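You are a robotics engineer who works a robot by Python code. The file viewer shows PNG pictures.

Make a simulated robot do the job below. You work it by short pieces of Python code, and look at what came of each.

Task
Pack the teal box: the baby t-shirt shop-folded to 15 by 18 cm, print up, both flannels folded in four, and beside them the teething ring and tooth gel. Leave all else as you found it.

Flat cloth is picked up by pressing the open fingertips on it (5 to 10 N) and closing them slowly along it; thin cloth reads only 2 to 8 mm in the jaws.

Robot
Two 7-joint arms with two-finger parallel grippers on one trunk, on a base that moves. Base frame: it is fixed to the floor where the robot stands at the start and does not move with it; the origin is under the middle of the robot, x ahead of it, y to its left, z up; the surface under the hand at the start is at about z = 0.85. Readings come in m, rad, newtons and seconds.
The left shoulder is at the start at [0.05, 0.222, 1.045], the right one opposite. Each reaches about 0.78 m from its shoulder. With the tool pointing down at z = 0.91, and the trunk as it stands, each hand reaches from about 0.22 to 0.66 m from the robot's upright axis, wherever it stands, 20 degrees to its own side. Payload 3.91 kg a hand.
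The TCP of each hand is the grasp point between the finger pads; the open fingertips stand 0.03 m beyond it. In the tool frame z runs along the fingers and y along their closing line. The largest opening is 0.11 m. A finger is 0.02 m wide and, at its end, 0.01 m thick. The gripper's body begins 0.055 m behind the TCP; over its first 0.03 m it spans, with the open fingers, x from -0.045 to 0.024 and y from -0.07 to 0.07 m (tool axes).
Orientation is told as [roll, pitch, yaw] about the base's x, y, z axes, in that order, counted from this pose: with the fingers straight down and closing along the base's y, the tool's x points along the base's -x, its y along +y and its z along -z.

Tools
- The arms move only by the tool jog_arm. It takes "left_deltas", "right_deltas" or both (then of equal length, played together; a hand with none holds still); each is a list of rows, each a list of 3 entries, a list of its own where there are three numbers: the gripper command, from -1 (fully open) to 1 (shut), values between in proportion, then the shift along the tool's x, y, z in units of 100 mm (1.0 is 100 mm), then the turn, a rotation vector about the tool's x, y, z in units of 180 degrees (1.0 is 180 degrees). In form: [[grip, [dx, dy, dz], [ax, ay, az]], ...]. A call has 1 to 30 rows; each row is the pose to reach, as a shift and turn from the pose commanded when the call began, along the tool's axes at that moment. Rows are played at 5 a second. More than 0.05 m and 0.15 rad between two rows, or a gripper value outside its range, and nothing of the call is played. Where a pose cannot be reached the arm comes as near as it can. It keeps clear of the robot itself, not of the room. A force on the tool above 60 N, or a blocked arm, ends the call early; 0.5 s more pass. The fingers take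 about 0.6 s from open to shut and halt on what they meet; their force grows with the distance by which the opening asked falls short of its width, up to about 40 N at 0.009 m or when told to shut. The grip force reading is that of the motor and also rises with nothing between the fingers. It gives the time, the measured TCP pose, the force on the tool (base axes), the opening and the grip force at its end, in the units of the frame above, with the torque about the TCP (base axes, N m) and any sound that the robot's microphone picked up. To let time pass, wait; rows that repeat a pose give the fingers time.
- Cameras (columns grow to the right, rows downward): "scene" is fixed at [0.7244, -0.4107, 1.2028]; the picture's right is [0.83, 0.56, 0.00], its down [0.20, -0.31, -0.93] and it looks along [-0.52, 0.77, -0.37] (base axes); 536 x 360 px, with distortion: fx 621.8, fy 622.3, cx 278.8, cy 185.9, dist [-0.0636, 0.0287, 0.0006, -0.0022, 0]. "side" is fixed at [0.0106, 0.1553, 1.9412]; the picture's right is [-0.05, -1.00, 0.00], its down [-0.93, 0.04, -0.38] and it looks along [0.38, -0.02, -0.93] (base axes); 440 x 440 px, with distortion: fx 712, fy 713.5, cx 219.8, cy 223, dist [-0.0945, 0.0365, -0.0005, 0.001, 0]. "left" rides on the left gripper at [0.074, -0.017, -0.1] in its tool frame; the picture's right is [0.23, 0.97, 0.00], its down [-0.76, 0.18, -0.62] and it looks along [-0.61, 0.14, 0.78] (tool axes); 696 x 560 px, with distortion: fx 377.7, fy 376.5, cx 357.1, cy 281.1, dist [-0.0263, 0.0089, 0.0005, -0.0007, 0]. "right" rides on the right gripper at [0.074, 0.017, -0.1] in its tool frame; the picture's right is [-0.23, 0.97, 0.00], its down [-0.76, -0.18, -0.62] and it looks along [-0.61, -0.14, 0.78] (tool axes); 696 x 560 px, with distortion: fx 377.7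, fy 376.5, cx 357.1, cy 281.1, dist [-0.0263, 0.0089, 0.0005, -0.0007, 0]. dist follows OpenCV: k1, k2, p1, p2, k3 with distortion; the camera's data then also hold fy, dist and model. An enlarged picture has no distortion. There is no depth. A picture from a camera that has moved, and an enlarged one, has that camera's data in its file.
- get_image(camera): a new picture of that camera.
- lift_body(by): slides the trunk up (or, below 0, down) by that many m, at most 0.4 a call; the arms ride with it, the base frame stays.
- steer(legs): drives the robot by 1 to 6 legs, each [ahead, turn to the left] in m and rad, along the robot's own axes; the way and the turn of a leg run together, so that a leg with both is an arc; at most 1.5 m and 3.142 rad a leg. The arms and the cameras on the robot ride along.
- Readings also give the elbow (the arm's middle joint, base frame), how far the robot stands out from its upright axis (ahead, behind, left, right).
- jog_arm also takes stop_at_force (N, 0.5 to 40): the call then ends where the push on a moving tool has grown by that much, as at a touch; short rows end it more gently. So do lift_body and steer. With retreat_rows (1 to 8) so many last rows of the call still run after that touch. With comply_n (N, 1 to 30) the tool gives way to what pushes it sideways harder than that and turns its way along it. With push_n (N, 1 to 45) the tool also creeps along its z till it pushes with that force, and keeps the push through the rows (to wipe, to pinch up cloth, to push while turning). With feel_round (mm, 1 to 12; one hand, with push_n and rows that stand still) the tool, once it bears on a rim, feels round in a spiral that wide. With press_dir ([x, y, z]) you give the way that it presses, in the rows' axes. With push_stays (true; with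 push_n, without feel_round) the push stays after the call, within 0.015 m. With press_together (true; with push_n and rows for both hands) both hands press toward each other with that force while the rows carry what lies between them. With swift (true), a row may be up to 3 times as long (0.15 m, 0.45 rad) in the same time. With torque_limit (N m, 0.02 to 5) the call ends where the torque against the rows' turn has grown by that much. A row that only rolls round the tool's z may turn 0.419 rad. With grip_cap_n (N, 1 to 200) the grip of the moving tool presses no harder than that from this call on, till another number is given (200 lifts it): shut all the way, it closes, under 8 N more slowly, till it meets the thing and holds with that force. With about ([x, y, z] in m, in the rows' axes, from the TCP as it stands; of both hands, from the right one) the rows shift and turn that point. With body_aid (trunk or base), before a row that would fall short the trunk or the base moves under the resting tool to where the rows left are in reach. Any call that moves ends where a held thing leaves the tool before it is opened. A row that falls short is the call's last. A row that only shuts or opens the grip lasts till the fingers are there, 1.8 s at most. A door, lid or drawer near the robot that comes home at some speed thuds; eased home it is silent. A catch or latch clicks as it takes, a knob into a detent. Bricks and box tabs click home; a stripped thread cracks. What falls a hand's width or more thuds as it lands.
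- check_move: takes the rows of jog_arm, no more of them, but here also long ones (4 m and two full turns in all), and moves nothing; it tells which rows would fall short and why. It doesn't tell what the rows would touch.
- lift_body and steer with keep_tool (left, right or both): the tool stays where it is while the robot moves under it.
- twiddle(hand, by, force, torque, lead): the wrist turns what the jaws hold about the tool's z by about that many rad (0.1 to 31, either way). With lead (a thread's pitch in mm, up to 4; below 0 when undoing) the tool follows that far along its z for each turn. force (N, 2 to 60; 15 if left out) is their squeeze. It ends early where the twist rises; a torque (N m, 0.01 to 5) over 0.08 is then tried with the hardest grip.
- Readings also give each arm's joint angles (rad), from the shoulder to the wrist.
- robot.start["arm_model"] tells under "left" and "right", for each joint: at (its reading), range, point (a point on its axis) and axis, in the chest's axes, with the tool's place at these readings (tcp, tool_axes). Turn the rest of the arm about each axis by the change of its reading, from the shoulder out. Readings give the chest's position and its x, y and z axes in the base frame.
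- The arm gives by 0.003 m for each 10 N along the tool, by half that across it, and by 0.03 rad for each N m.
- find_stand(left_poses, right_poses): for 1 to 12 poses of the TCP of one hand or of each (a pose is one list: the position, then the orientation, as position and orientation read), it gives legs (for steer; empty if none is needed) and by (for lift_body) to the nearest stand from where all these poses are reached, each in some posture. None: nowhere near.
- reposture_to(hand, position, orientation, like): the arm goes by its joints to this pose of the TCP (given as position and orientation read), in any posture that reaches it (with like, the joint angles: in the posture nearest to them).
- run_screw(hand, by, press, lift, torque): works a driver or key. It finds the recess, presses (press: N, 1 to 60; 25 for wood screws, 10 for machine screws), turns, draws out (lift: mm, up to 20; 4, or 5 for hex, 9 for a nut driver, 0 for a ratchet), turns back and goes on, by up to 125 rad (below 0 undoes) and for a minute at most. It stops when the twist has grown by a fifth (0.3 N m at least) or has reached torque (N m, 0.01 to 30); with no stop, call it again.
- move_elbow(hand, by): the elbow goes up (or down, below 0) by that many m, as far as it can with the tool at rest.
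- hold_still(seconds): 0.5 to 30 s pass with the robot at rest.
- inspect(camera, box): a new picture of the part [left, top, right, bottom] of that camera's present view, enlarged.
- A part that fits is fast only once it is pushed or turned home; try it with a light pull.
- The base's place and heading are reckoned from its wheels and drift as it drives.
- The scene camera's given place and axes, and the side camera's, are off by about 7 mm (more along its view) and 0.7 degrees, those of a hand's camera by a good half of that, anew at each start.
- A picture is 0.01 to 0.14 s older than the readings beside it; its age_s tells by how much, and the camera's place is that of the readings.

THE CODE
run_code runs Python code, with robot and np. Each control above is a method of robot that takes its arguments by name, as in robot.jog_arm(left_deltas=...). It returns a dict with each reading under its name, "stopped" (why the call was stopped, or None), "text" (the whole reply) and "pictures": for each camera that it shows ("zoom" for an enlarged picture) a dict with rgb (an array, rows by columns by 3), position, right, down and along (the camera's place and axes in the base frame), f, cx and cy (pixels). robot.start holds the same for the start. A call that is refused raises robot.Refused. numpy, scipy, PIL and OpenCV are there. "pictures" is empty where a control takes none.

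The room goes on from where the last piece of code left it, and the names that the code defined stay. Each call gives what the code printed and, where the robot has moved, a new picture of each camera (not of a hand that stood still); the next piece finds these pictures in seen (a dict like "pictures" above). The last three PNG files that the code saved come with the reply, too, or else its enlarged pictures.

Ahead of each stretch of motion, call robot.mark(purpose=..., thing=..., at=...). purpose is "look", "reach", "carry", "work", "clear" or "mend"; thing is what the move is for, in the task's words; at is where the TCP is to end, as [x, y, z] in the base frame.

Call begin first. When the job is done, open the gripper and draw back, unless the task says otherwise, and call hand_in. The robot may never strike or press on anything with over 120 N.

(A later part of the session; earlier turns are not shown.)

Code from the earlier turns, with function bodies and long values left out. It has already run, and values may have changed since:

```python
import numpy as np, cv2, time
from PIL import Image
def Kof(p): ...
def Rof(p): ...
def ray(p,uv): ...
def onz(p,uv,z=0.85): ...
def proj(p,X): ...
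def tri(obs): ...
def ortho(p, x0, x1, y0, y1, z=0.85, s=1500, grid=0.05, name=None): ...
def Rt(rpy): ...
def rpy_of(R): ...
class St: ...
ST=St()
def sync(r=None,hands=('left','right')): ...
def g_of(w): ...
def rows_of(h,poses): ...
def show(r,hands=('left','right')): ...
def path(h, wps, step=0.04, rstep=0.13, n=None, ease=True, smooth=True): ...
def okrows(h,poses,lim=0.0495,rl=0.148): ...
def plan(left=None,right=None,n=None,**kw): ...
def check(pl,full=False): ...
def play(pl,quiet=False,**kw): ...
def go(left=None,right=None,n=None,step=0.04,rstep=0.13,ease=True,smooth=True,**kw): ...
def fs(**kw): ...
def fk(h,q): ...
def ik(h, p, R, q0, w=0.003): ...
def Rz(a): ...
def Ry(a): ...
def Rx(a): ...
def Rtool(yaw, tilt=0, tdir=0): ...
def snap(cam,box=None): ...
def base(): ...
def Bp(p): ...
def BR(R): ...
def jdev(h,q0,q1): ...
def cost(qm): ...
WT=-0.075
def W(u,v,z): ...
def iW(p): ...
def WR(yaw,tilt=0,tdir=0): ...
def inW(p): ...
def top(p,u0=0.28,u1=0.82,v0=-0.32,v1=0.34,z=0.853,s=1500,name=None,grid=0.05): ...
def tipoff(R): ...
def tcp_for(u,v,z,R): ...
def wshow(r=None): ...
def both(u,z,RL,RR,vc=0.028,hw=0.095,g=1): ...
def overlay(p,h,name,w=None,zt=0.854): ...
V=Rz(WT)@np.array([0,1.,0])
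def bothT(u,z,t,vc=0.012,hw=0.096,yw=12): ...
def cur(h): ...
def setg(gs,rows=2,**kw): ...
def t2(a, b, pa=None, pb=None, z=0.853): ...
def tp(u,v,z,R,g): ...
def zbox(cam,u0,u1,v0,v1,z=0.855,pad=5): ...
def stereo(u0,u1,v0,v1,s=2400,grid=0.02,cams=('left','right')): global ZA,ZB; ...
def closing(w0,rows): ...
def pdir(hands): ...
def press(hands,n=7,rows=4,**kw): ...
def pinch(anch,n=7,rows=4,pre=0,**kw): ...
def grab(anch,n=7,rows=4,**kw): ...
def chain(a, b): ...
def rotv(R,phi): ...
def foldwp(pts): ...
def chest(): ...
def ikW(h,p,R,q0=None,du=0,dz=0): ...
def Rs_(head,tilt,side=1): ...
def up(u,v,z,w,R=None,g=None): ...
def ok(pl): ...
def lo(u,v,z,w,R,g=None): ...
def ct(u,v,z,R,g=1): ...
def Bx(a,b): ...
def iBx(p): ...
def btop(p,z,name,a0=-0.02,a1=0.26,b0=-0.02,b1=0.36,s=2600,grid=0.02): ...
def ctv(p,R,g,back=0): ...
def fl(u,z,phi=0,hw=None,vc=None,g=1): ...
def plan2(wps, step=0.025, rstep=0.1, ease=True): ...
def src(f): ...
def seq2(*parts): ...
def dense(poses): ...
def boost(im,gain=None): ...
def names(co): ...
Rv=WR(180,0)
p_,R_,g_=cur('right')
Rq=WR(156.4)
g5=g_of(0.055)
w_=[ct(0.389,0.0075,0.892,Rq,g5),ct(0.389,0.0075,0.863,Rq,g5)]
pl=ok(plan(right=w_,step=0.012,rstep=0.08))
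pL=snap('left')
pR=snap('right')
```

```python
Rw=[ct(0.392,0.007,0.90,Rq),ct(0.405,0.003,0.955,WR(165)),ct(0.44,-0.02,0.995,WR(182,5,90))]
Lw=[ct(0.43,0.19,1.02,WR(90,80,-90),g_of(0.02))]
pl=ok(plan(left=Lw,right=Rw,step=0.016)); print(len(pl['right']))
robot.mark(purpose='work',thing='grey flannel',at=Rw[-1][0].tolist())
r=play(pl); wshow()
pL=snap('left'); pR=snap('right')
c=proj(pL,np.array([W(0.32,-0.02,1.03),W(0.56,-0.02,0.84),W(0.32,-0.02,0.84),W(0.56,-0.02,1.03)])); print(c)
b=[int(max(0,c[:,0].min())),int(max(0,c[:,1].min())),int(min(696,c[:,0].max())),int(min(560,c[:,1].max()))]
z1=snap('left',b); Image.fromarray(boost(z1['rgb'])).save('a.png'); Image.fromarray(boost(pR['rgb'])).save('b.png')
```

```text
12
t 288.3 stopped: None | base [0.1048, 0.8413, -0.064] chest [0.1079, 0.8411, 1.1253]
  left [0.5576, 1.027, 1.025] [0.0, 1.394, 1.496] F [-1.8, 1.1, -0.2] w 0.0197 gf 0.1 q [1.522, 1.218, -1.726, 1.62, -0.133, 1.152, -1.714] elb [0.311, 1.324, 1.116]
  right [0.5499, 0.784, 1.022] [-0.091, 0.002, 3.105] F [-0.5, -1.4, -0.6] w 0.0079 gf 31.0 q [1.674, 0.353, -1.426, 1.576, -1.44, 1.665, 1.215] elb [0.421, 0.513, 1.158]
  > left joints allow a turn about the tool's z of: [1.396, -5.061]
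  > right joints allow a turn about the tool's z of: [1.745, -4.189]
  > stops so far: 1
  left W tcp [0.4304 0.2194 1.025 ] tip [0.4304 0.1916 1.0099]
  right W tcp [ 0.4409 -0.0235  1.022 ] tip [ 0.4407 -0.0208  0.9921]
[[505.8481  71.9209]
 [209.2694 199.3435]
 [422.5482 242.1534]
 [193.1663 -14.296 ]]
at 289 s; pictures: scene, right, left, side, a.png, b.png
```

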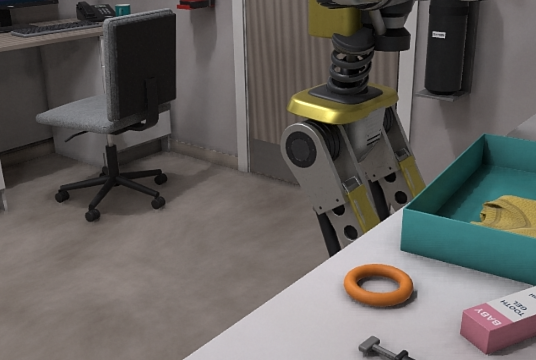

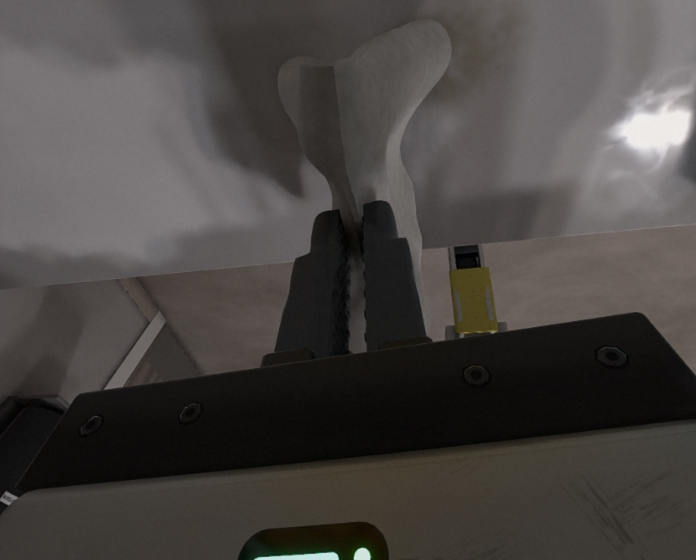

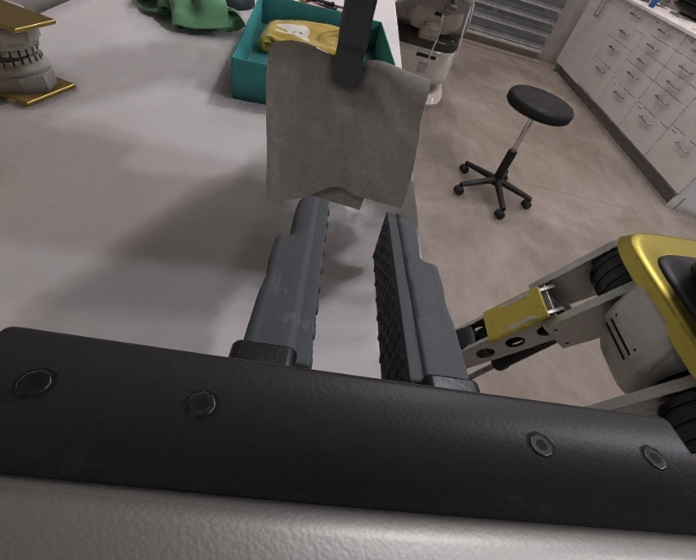

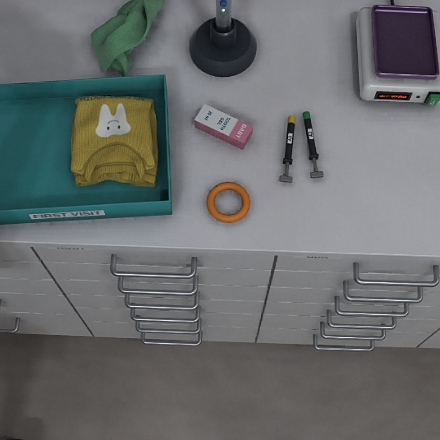

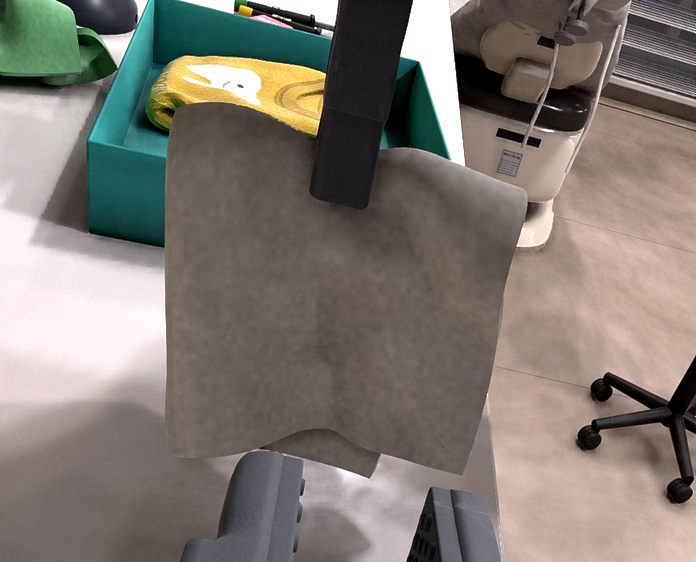

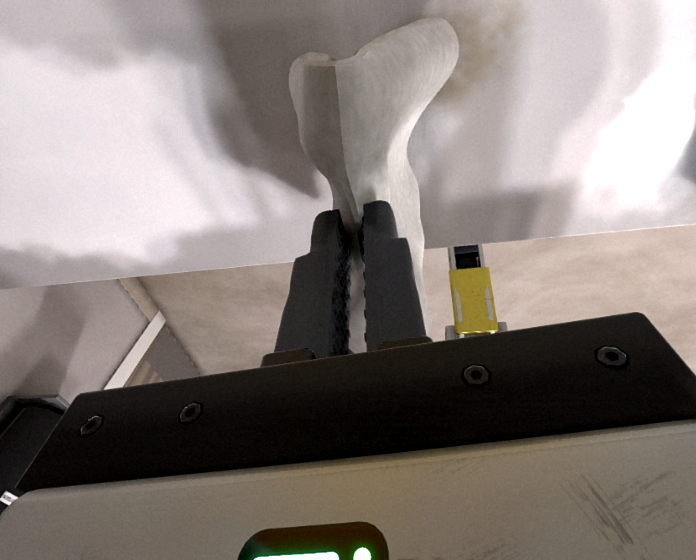

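```python
def onv(p,uv,v):
    d=ray(p,np.array(uv,float))[0]; o=np.array(p['position']); ow=iW(o); dw=d@Rz(WT); t=(v-ow[1])/dw[1]; return (ow+t*dw).round(3)
for uv in ((175,108),(222,101),(400,148),(526,192),(172,455),(463,473),(330,428),(340,205)): print(uv,onv(z1,uv,-0.012))
print('far half',onv(z1,(372,478),-0.035))
def bp(a_,b_,z_,t=20,g=1,yaw=184.7): return ct(*Bx(a_,b_),z_,WR(yaw,t,94.7),g)
w_=[bp(0.135,-0.10,0.985,10),bp(0.155,-0.03,0.975,15),bp(0.157,0.04,0.962,20),bp(0.157,0.095,0.925,24),bp(0.157,0.122,0.875,25)]
pl=plan(right=w_,step=0.02); check(pl)
for x_ in w_: print(ikW('right',x_[0],x_[1]))
ps=snap('side'); btop(ps,0.853,'a.png')
```

```text
(175, 108) [ 0.502 -0.012  1.009]
(222, 101) [ 0.487 -0.012  1.014]
(400, 148) [ 0.425 -0.012  1.015]
(526, 192) [ 0.378 -0.012  1.012]
(172, 455) [ 0.496 -0.012  0.864]
(463, 473) [ 0.362 -0.012  0.888]
(330, 428) [ 0.427 -0.012  0.897]
(340, 205) [ 0.442 -0.012  0.991]
far half [ 0.399 -0.035  0.857]
check(23 rows): every row is in reach
(array([ 1.61,  0.69, -1.38,  1.57, -1.42,  1.66,  0.84]), np.float64(0.0), array([ 0.29, -0.39,  1.14]))
(array([ 1.56,  0.81, -1.35,  1.43, -1.38,  1.64,  0.58]), np.float64(0.0), array([ 0.27, -0.42,  1.13]))
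(array([ 1.51,  0.92, -1.32,  1.29, -1.33,  1.64,  0.33]), np.float64(0.0001), array([ 0.25, -0.44,  1.12]))
(array([ 1.43,  0.95, -1.31,  1.11, -1.29,  1.62,  0.1 ]), np.float64(0.0001), array([ 0.24, -0.45,  1.1 ]))
(array([ 1.33,  0.94, -1.32,  0.97, -1.29,  1.57, -0.06]), np.float64(0.0001), array([ 0.24, -0.45,  1.09]))
at 292 s; pictures: scene, side, a.png
```

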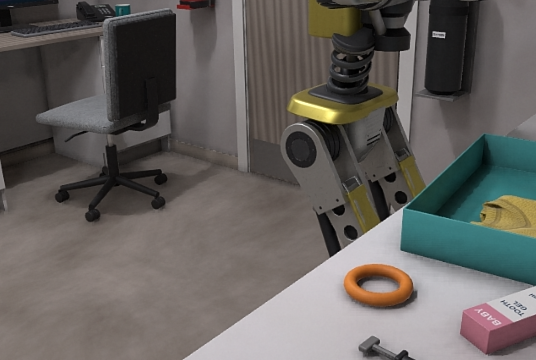

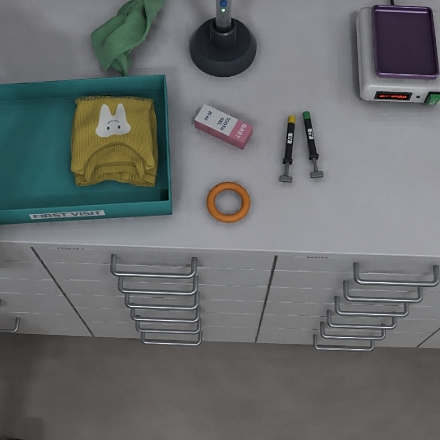

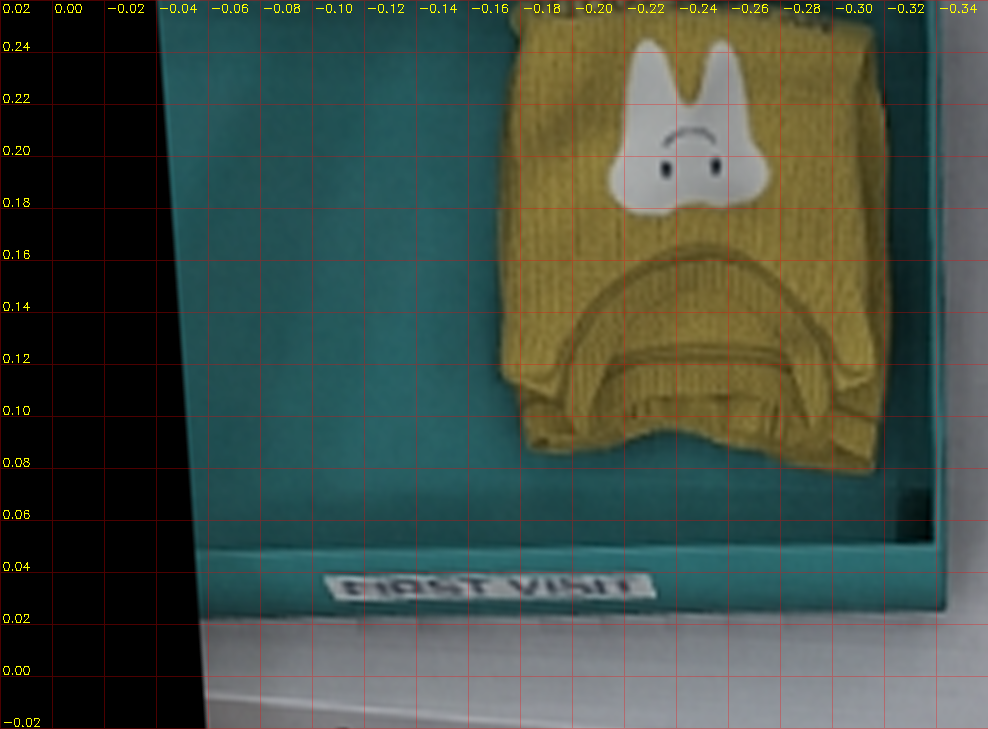

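```python
aa=0.163
w_=[bp(0.145,-0.10,0.992,10),bp(aa,-0.03,0.982,15),bp(aa,0.04,0.964,20),bp(aa,0.10,0.940,24),bp(aa,0.142,0.918,25),bp(aa,0.138,0.885,25)]
Lw=[ct(0.47,0.02,1.04,WR(90,72,-90),g_of(0.02))]
pl=ok(plan(left=Lw,right=w_,step=0.018)); print(len(pl['right']))
robot.mark(purpose='carry',thing='grey flannel',at=w_[-1][0].tolist())
r=play(pl); wshow()
pL=snap('left'); pR=snap('right'); ps=snap('side')
btop(pR,0.862,'a.png',b1=0.22); z1=snap('side',[0,60,130,230]); Image.fromarray(z1['rgb']).save('b.png')
c=proj(pL,np.array([W(*Bx(a_,b_),z_) for a_ in(0.05,0.25) for b_ in(0,0.18) for z_ in(0.85,0.93)]))
b=[int(max(0,c[:,0].min())),int(max(0,c[:,1].min())),int(min(696,c[:,0].max())),int(min(560,c[:,1].max()))]
z2=snap('left',b); Image.fromarray(boost(z2['rgb'])).save('c.png')
```

```text
28
t 297.8 stopped: None | base [0.1048, 0.8413, -0.064] chest [0.1077, 0.8414, 1.1229]
  left [0.5846, 0.8539, 1.0487] [0.009, 1.253, 1.505] F [-0.6, 1.8, -1.4] w 0.0197 gf 0.0 q [1.705, 0.799, -1.805, 1.649, -0.232, 0.747, -1.433] elb [0.405, 1.245, 1.148]
  right [0.6094, 0.4083, 0.9091] [-0.435, 0.0, -3.133] F [0.4, -1.2, 1.3] w 0.0076 gf 29.6 q [1.36, 0.892, -1.293, 0.848, -1.312, 1.623, -0.126] elb [0.327, 0.384, 1.086]
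  > left joints allow a turn about the tool's z of: [2.094, -5.061]
  > right joints allow a turn about the tool's z of: [3.142, -2.793]
  > stops so far: 1
  left W tcp [0.4703 0.0488 1.0487] tip [0.4702 0.0234 1.0298]
  right W tcp [ 0.5284 -0.3937  0.9091] tip [ 0.5273 -0.3811  0.8819]
at 298 s; pictures: scene, right, left, side, a.png, b.png, c.png
```

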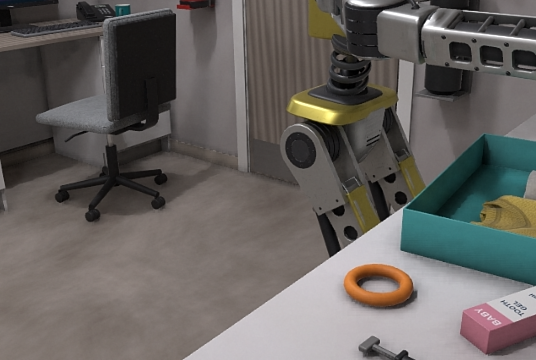

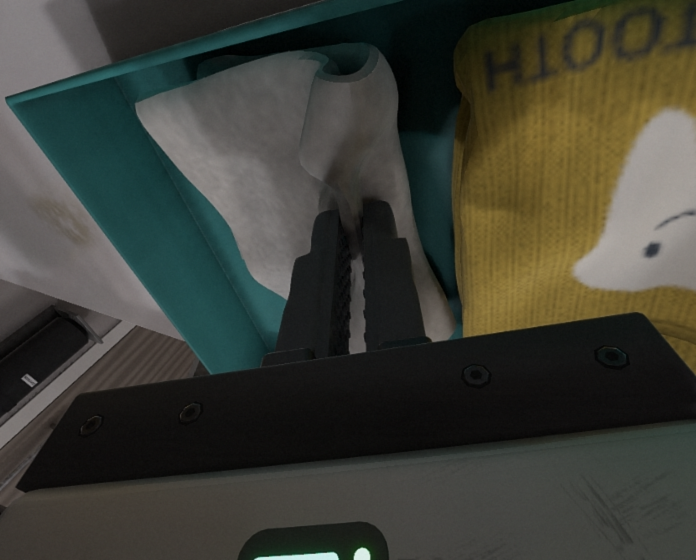

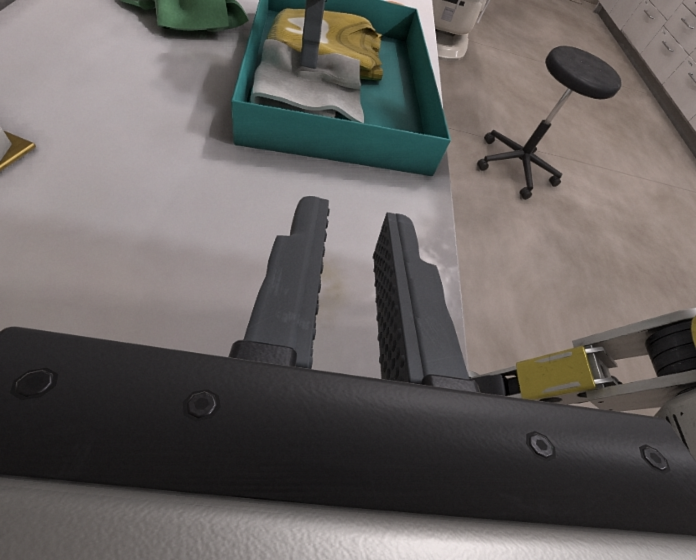

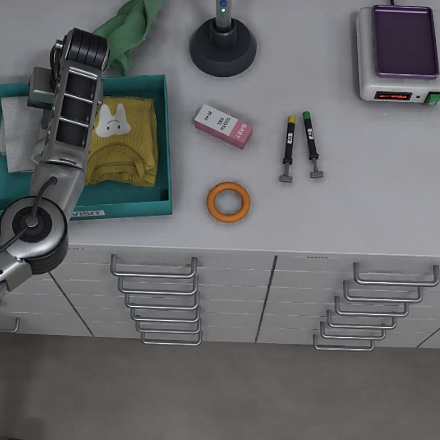

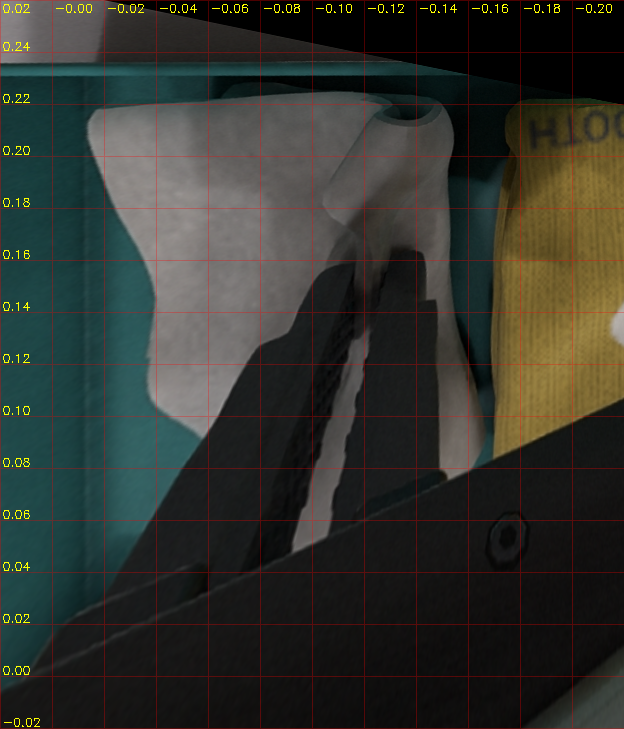

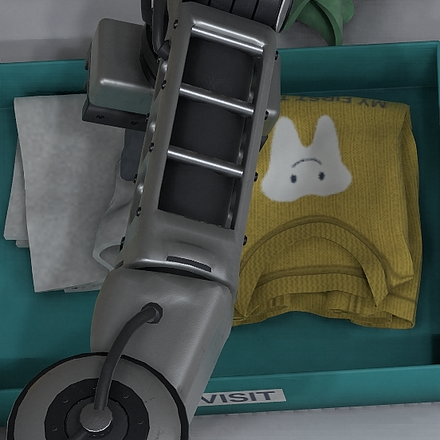

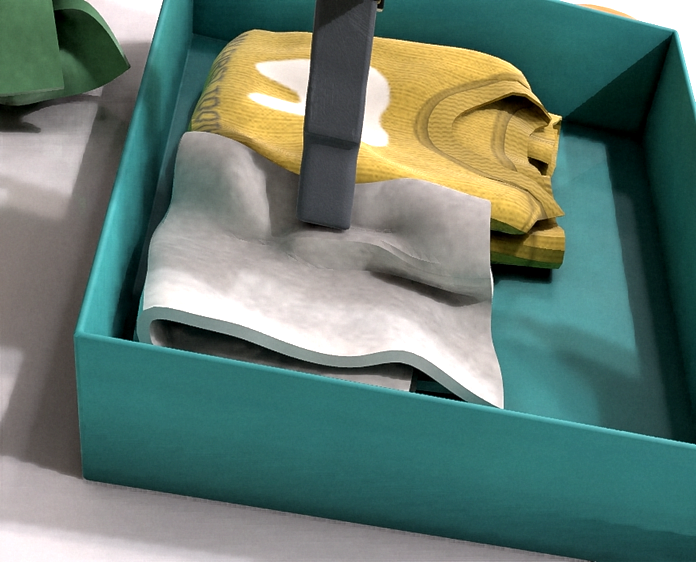

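```python
g2=g_of(0.022)
w_=[bp(aa,0.138,0.881,26,g_of(0.014)),bp(aa,0.139,0.881,26,g2),bp(aa,0.141,0.882,26,g2),bp(aa,0.147,0.889,26,g2),bp(aa,0.156,0.899,26,g2),bp(aa,0.167,0.914,25,g2),bp(aa,0.176,0.935,24,g2)]
robot.mark(purpose='clear',thing='grey flannel',at=w_[-1][0].tolist())
pl=ok({'right':w_}); r=play(pl,quiet=True)
w_=[ct(0.56,-0.42,0.985,WR(178,25,45),g_of(0.035)),ct(0.63,-0.415,1.01,WR(165,48,-15),g_of(0.04))]
pl=ok(plan(right=w_,step=0.035)); print(len(pl['right']))
robot.mark(purpose='reach',thing='green flannel',at=w_[-1][0].tolist())
r=play(pl); wshow()
pL=snap('left'); pR=snap('right')
z2=snap('left',b); Image.fromarray(boost(z2['rgb'])).save('c.png')
top(pR,0.58,0.90,-0.66,-0.32,s=2400,name='a.png',grid=0.02,z=0.857)
z1=snap('side',[60,0,200,110]); Image.fromarray(z1['rgb']).save('b.png')
```

```text
10
t 302.1 stopped: None | base [0.1048, 0.8414, -0.064] chest [0.1079, 0.8412, 1.1247]
  right [0.6889, 0.3874, 1.0308] [0.002, 0.84, 2.806] F [0.3, -1.0, 2.0] w 0.0412 gf 0.1 q [1.518, 1.089, -1.391, 1.52, -2.176, 1.073, 0.808] elb [0.281, 0.352, 1.12]
  > right joints allow a turn about the tool's z of: [2.269, -4.014]
  > stops so far: 1
  left W tcp [0.4707 0.0489 1.0487] tip [0.4706 0.0235 1.0298]
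  right W tcp [ 0.6092 -0.4086  1.0308] tip [ 0.6243 -0.4127  1.0033]
at 302 s; pictures: scene, right, side, c.png, a.png, b.png
```

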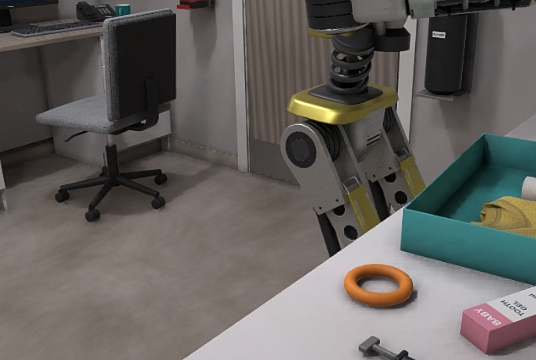

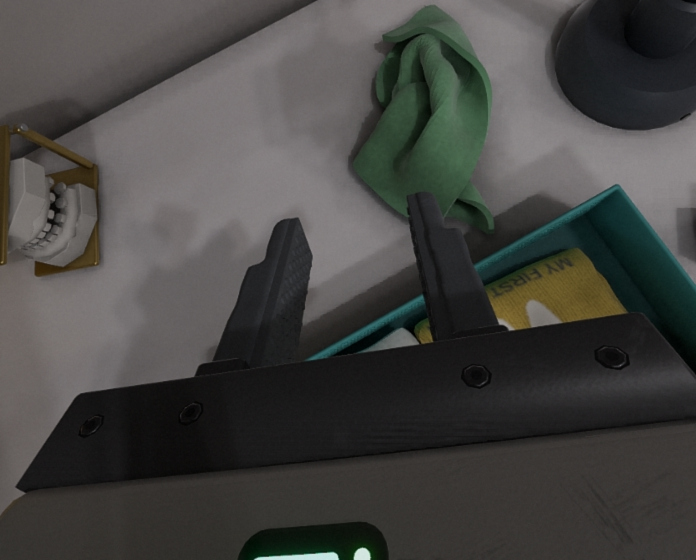

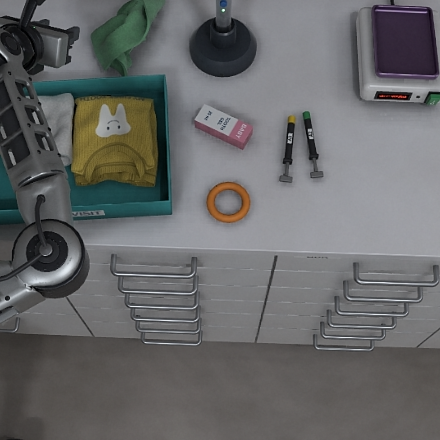

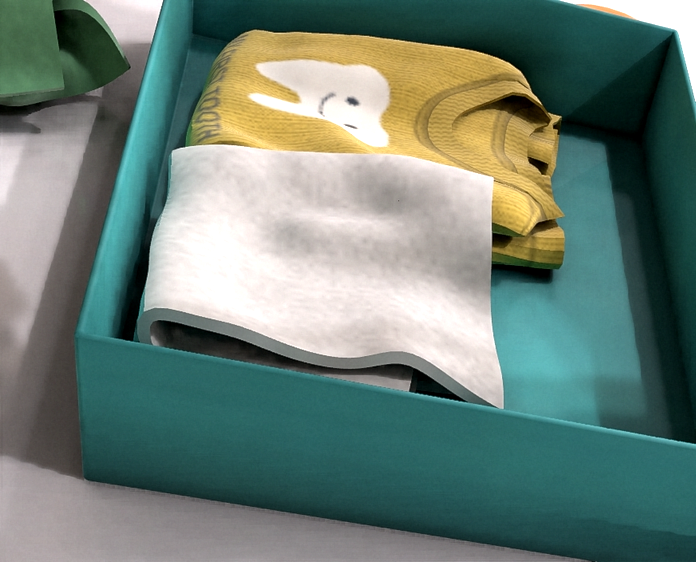

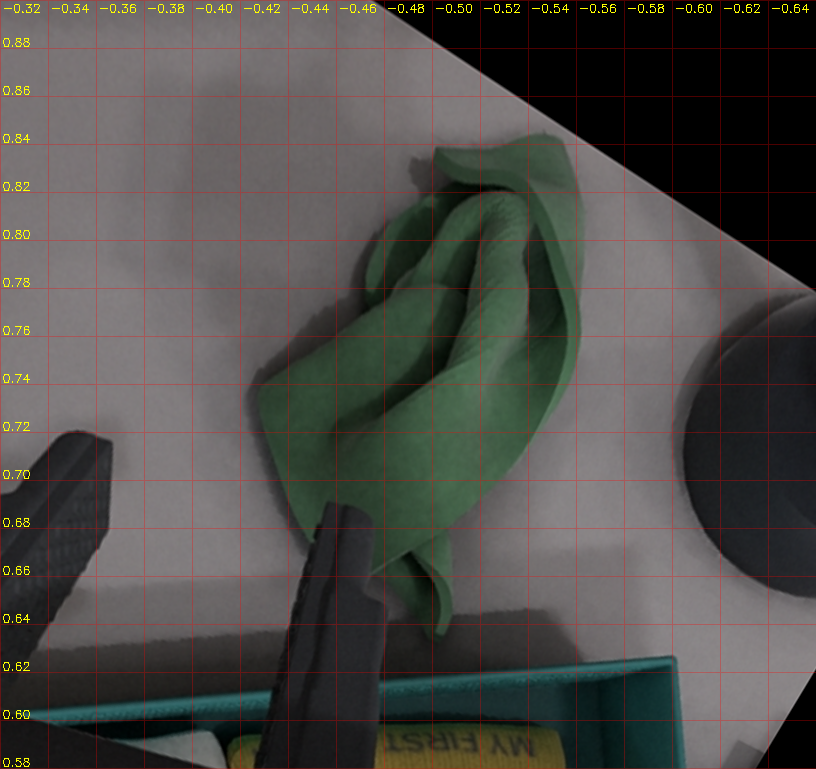

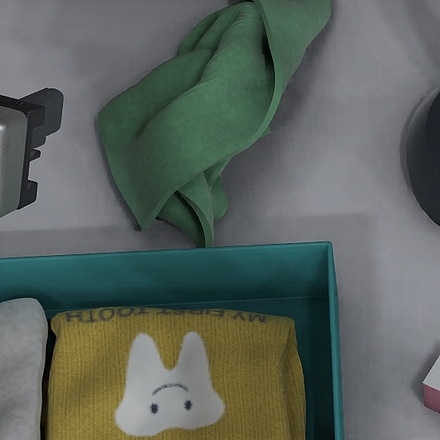

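```python
zr=snap('right',[335,100,510,250]); Image.fromarray(boost(zr['rgb'])).save('a.png')
zs=snap('side',[84,20,150,86]); Image.fromarray(boost(zs['rgb'])).save('b.png')
zl=snap('left',[110,0,270,60]); Image.fromarray(boost(zl['rgb'])).save('c.png')
```

```text
at 302 s; pictures: a.png, b.png, c.png
```

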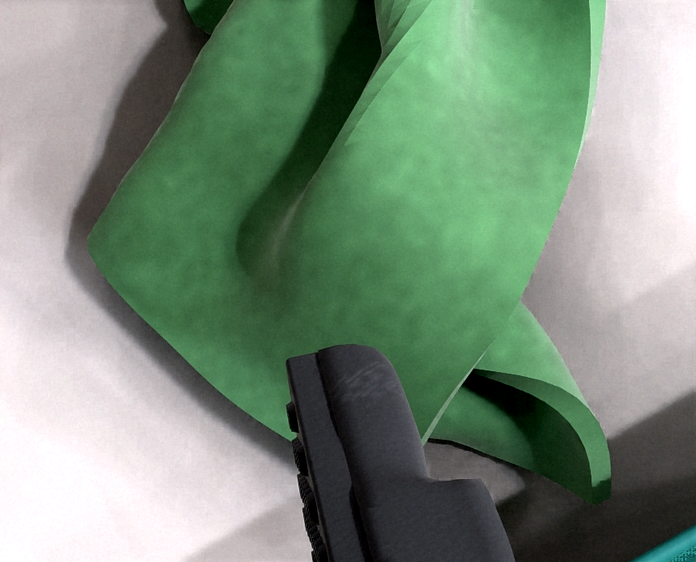

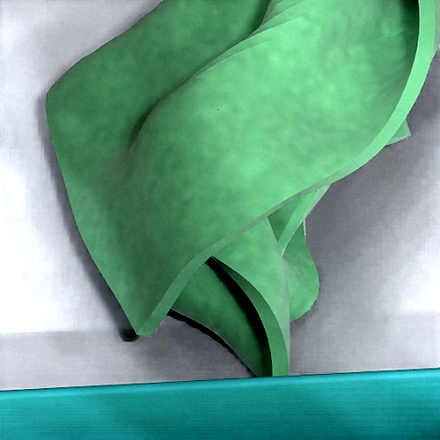

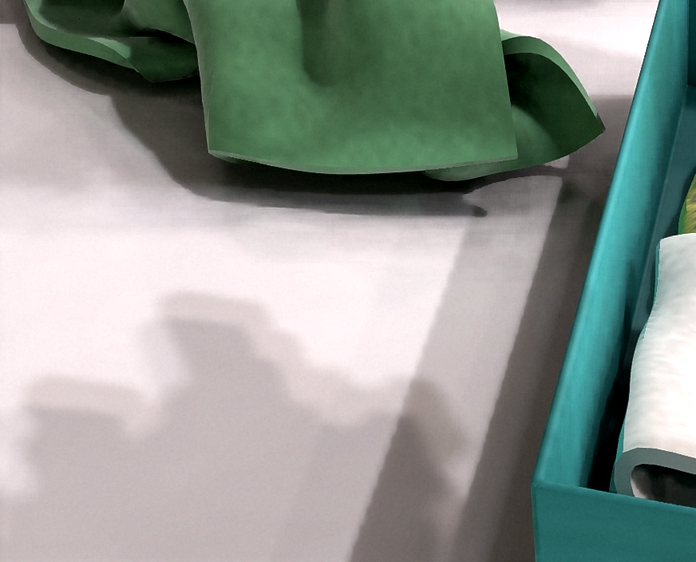

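```python
print('B tip',[np.round(iW(x),4) if i==0 else x for i,x in enumerate(tri([(zr,np.array([598,503.])),(zl,np.array([603,130.]))]))])
print('F',[np.round(iW(x),4) if i==0 else x for i,x in enumerate(tri([(zr,np.array([88,240.])),(zl,np.array([208,152.]))]))])
Rgp=WR(180,32,0); g3=g_of(0.036)
print(ikW('right',tcp_for(0.668,-0.463,0.853,Rgp),Rgp))
check(plan(right=[tp(0.655,-0.46,0.925,Rgp,g3),tp(0.668,-0.463,0.853,Rgp,g3)]))
w_=[tp(0.645,-0.45,0.96,WR(175,37,-5),g3),tp(0.655,-0.46,0.915,Rgp,g3)]
pl=ok(plan(right=w_,step=0.025))
robot.mark(purpose='reach',thing='green flannel',at=w_[-1][0].tolist())
r=play(pl); wshow()
pR=snap('right')
zr2=zbox('right',0.62,0.74,-0.53,-0.41); Image.fromarray(boost(zr2['rgb'])).save('a.png')
top(zr2,0.60,0.76,-0.54,-0.40,s=4500,name='b.png',grid=0.01,z=0.86)
```

```text
B tip [array([ 0.6327, -0.4982,  0.8644]), [0.0018, 0.0018]]
F [array([ 0.7392, -0.4281,  0.8587]), [0.0019, 0.0019]]
(array([ 1.3 ,  0.73, -1.19,  0.6 , -1.75,  0.96, -0.17]), np.float64(0.0003), array([ 0.28, -0.4 ,  1.07]))
check(6 rows): every row is in reach
t 303.6 stopped: None | base [0.1048, 0.8414, -0.064] chest [0.1078, 0.8412, 1.1247]
  right [0.7238, 0.3333, 0.9454] [0.002, 0.551, 3.063] F [1.1, -0.7, 0.8] w 0.0372 gf 0.0 q [1.442, 0.841, -1.349, 0.805, -1.7, 1.049, -0.04] elb [0.341, 0.394, 1.101]
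  > right joints allow a turn about the tool's z of: [2.967, -2.967]
  > stops so far: 1
  left W tcp [0.4707 0.0489 1.0487] tip [0.4706 0.0235 1.0298]
  right W tcp [ 0.6481 -0.4599  0.9454] tip [ 0.6553 -0.46    0.9146]
at 304 s; pictures: scene, right, side, a.png, b.png
```

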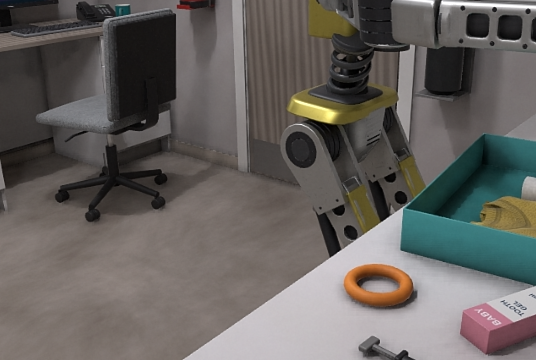

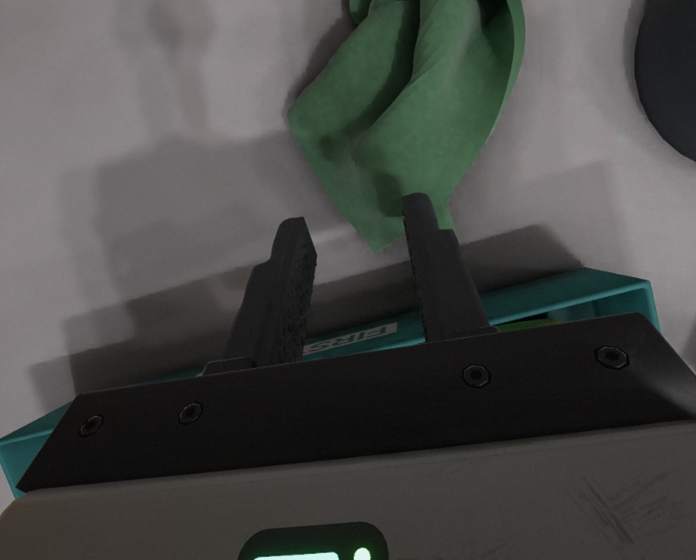

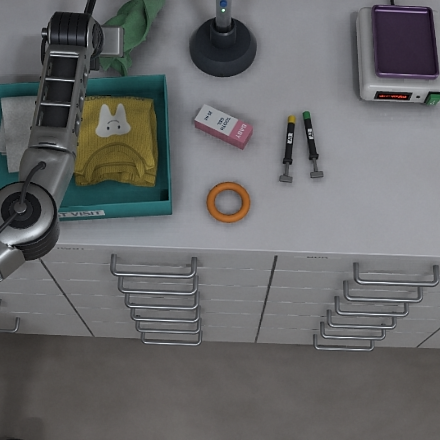

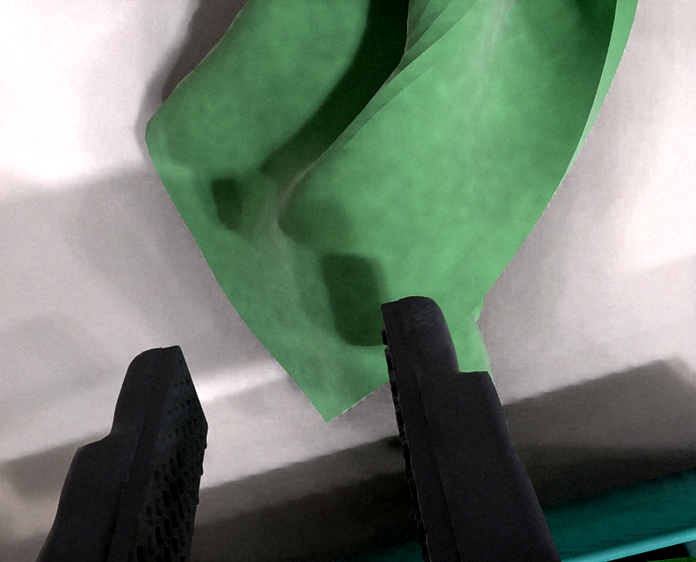

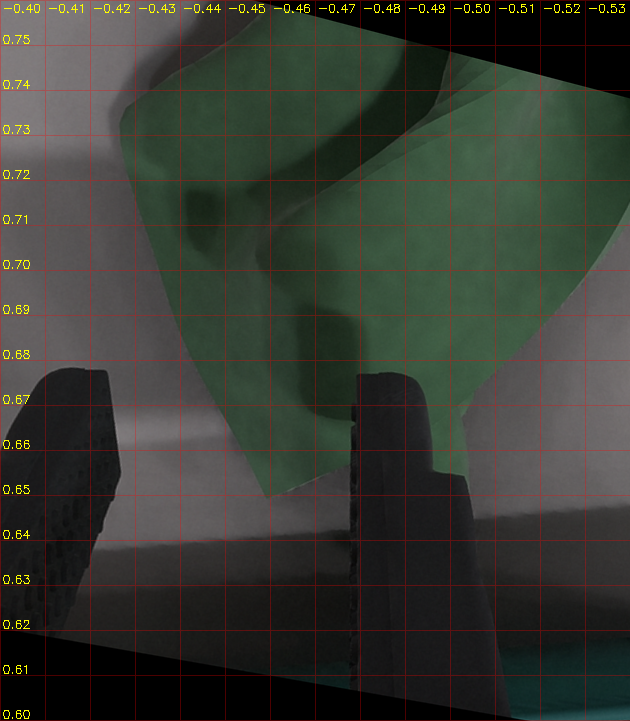

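```python
X,e=tri([(zr2,np.array([328,421.])),(zl,np.array([517,158.]))]); print('A',iW(X).round(4),e)
Rgp=WR(155,28,-33); g3=g_of(0.036)
w_=[tp(0.668,-0.456,0.885,Rgp,g3),tp(0.671,-0.4557,0.860,Rgp,g3)]
pl=ok(plan(right=w_,step=0.012,rstep=0.1)); print(len(pl['right']))
check(plan(right=w_+[tp(0.671,-0.46,0.85,Rgp,g3)]))
# lowest corners of the gripper's body at the pinch
P_=tcp_for(0.671,-0.4557,0.853,Rgp)
print([iBx(P_+Rgp@np.array([-0.045,y_,-0.055])).round(3) for y_ in(-0.07,0.07)])
robot.mark(purpose='reach',thing='green flannel',at=w_[-1][0].tolist())
r=play(pl); wshow()
pR=snap('right'); overlay(pR,'right','a.png')
```

```text
A [ 0.6516 -0.4597  0.8671] [0.0019, 0.0019]
8
check(6 rows): every row is in reach
[array([0.277, 0.125, 0.907]), array([0.206, 0.245, 0.916])]
t 305.8 stopped: None | base [0.1047, 0.8413, -0.064] chest [0.1075, 0.8413, 1.1247]
  right [0.7435, 0.3391, 0.8924] [0.082, 0.485, 2.65] F [-0.4, 0.1, 4.4] w 0.0343 gf 0.1 q [1.428, 0.56, -1.47, 0.475, -1.916, 1.054, 0.442] elb [0.393, 0.458, 1.089]
  > right joints allow a turn about the tool's z of: [2.618, -3.491]
  > stops so far: 1
  left W tcp [0.4703 0.049  1.0488] tip [0.4702 0.0236 1.0299]
  right W tcp [ 0.6673 -0.4527  0.8924] tip [ 0.671  -0.457   0.8613]
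at 306 s; pictures: scene, right, side, a.png
```

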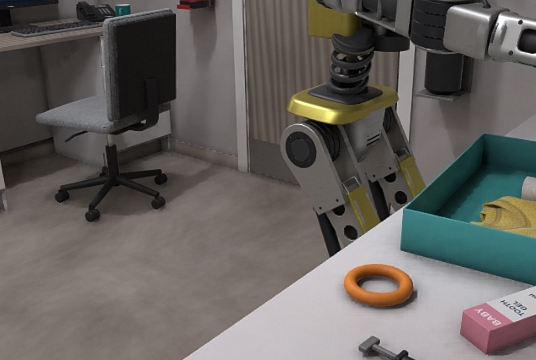

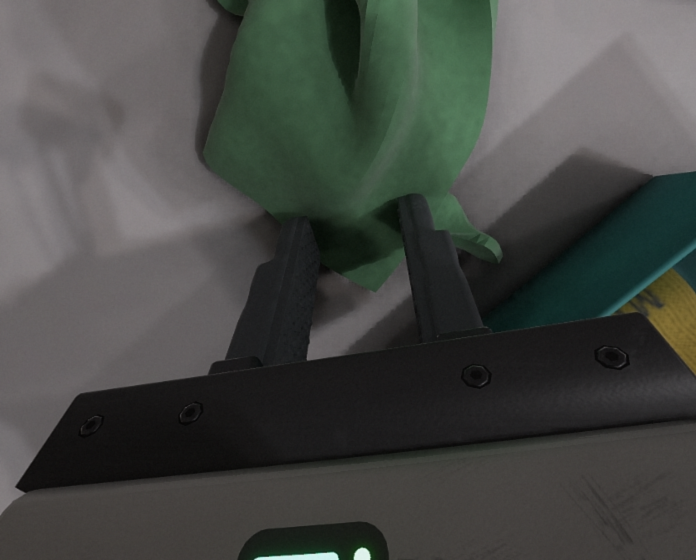

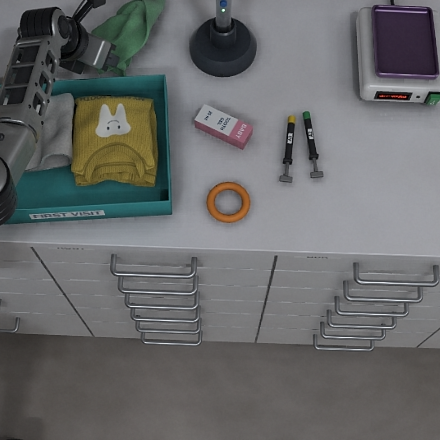

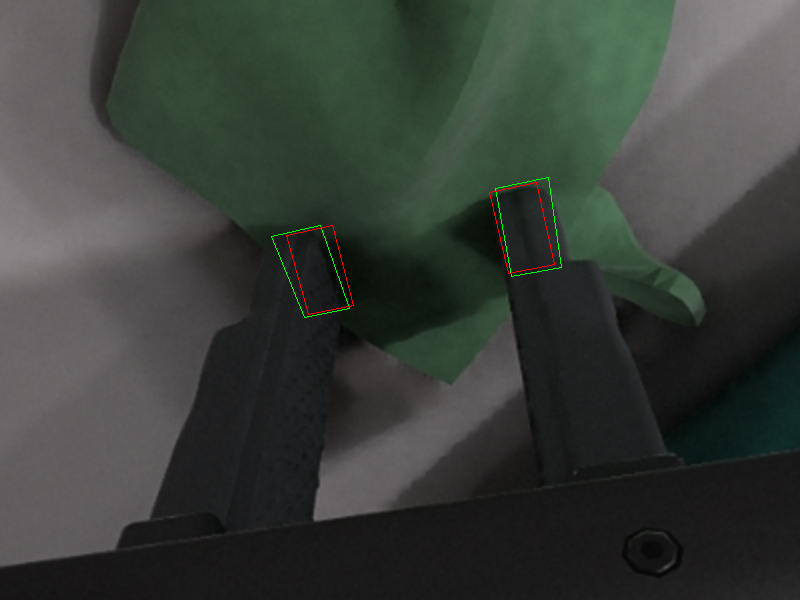

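```python
r=grab({'right':-V},n=7,rows=4)
pR=snap('right'); zz=snap('right',[250,150,520,330]); Image.fromarray(boost(zz['rgb'])).save('a.png')
zl2=snap('left',[110,0,270,60]); Image.fromarray(boost(zl2['rgb'])).save('b.png')
```

```text
pressed [('right', 6.0, 0.8915)]
  sync right err 0.0034
t 308.8 stopped: None | base [0.1048, 0.8413, -0.064] chest [0.1075, 0.8416, 1.1247]
  right [0.7371, 0.3282, 0.8891] [0.082, 0.489, 2.653] F [1.2, 1.2, 6.2] w 0.0043 gf 12.3 q [1.415, 0.6, -1.468, 0.51, -1.915, 1.042, 0.435] elb [0.387, 0.448, 1.087]
  > right joints allow a turn about the tool's z of: [2.618, -3.316]
  > stops so far: 1
  left W tcp [0.4703 0.0493 1.0488] tip [0.4703 0.0239 1.0299]
  right W tcp [ 0.6617 -0.464   0.8891] tip [ 0.6655 -0.4684  0.858 ]
at 309 s; pictures: scene, right, side, a.png, b.png
```

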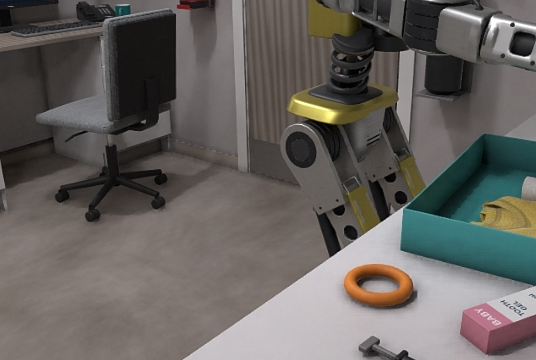

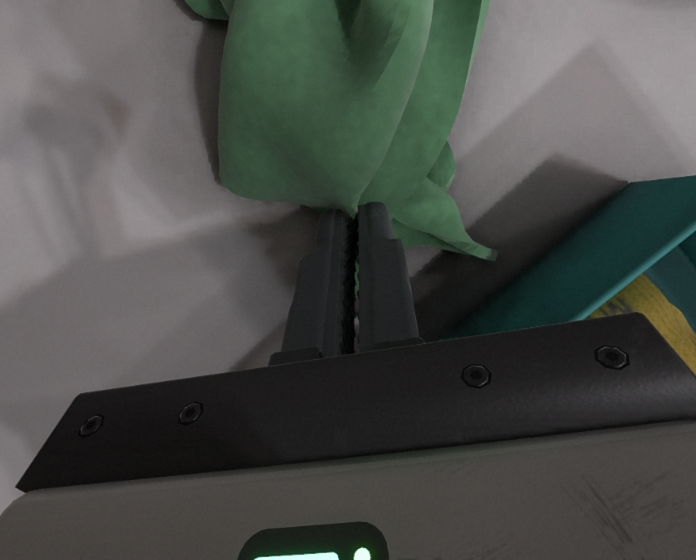

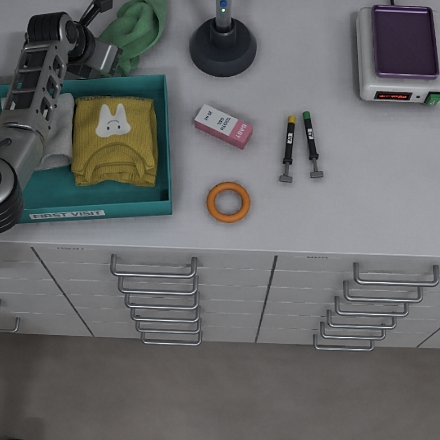

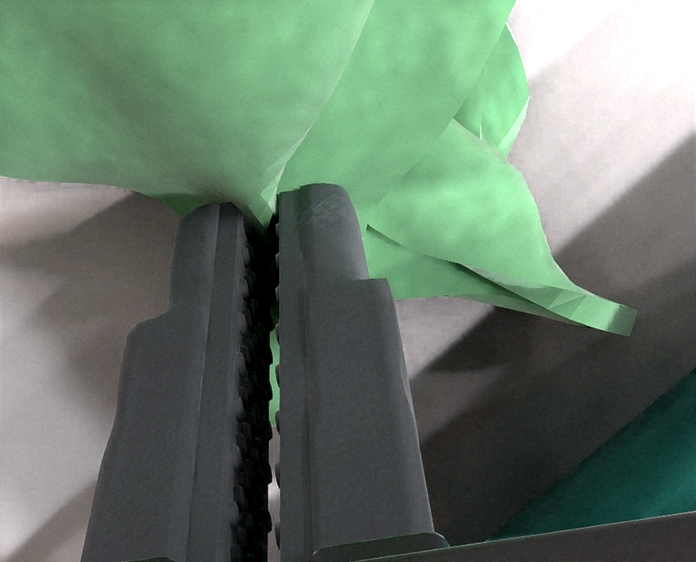

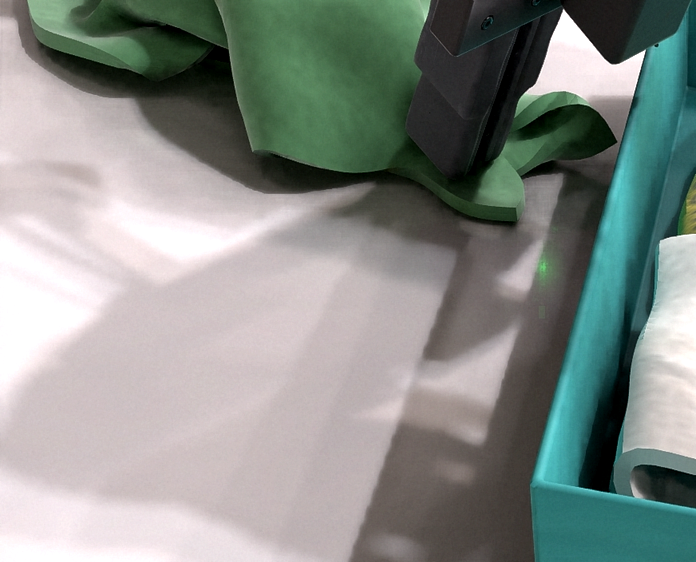

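```python
w_=[tp(0.664,-0.467,0.885,Rgp,1),tp(0.662,-0.46,0.96,WR(160,35,-22),1)]
pl=ok(plan(right=w_,step=0.018)); print(len(pl['right']))
robot.mark(purpose='carry',thing='green flannel',at=w_[-1][0].tolist())
r=play(pl); wshow()
pL=snap('left'); Image.fromarray(boost(snap('left',[100,0,330,130])['rgb'])).save('b.png')
```

```text
7
t 310.6 stopped: None | base [0.1048, 0.8414, -0.064] chest [0.108, 0.8411, 1.1247]
  right [0.7291, 0.3343, 0.9871] [0.021, 0.6, 2.721] F [0.7, -0.8, 0.6] w 0.0042 gf 12.3 q [1.548, 0.827, -1.44, 0.916, -1.944, 1.121, 0.501] elb [0.345, 0.397, 1.122]
  > right joints allow a turn about the tool's z of: [2.618, -3.491]
  > stops so far: 1
  left W tcp [0.4708 0.0488 1.0485] tip [0.4707 0.0234 1.0296]
  right W tcp [ 0.6533 -0.4585  0.9871] tip [ 0.6613 -0.4621  0.9567]
at 311 s; pictures: scene, right, side, b.png
```

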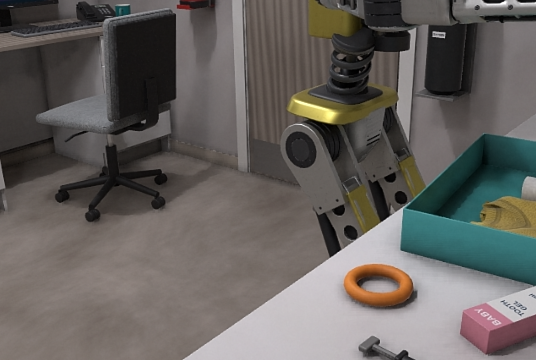

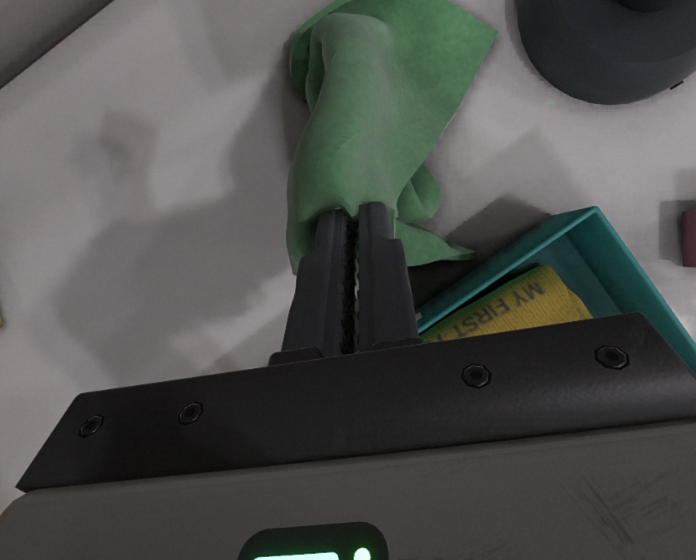

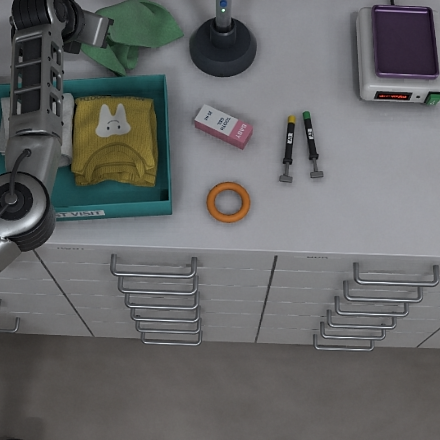

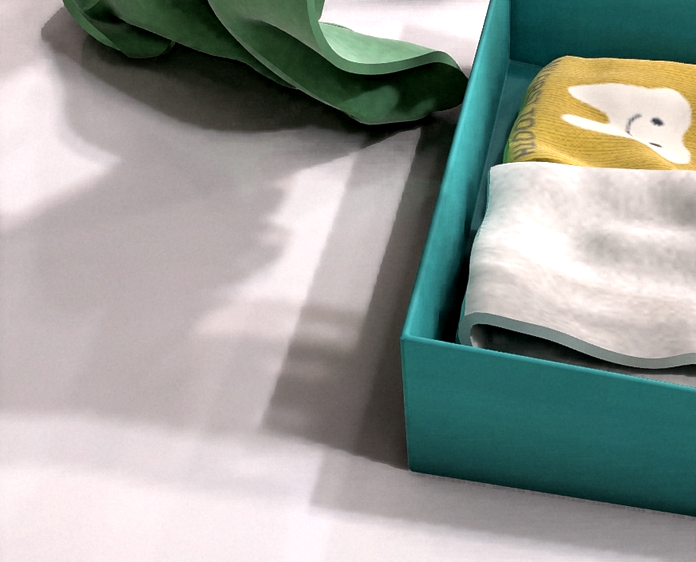

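```python
RA=WR(255,25,75)
Rw=[ct(0.665,-0.44,1.08,WR(175,45,-10)),ct(0.655,-0.37,1.20,WR(195,48,10)),ct(0.61,-0.22,1.25,WR(225,38,42)),ct(0.535,-0.05,1.235,RA)]
Lw=[ct(0.48,0.15,1.05,WR(90,78,-90),g_of(0.035)),ct(0.50,0.23,1.07,WR(90,82,-90),g_of(0.05))]
pl=plan(left=Lw,right=Rw,step=0.028,rstep=0.11); print(len(pl['right'])); ok(pl)
robot.mark(purpose='carry',thing='green flannel',at=Rw[-1][0].tolist())
r=play(pl); wshow()
```

```text
24
  sync right err 0.0042
t 316.2 stopped: None | base [0.1048, 0.8413, -0.064] chest [0.1079, 0.841, 1.1253]
  left [0.6304, 1.0615, 1.0739] [0.024, 1.428, 1.524] F [-1.2, 0.4, -2.2] w 0.0502 gf 0.0 q [1.602, 1.026, -1.709, 1.182, -0.072, 1.412, -1.644] elb [0.359, 1.292, 1.128]
  right [0.6392, 0.7348, 1.2615] [-0.009, 0.438, -1.911] F [0.3, -0.7, 0.8] w 0.0038 gf 10.6 q [2.018, 0.183, -1.155, 0.695, -1.347, 1.874, -0.576] elb [0.404, 0.563, 1.261]
  > left joints allow a turn about the tool's z of: [1.571, -4.887]
  > right joints allow a turn about the tool's z of: [3.665, -2.443]
  > stops so far: 1
  left W tcp [0.5004 0.2592 1.0739] tip [0.5005 0.231  1.0597]
  right W tcp [ 0.5336 -0.0659  1.2615] tip [ 0.5343 -0.0623  1.2301]
at 316 s; pictures: scene, right, left, side
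```

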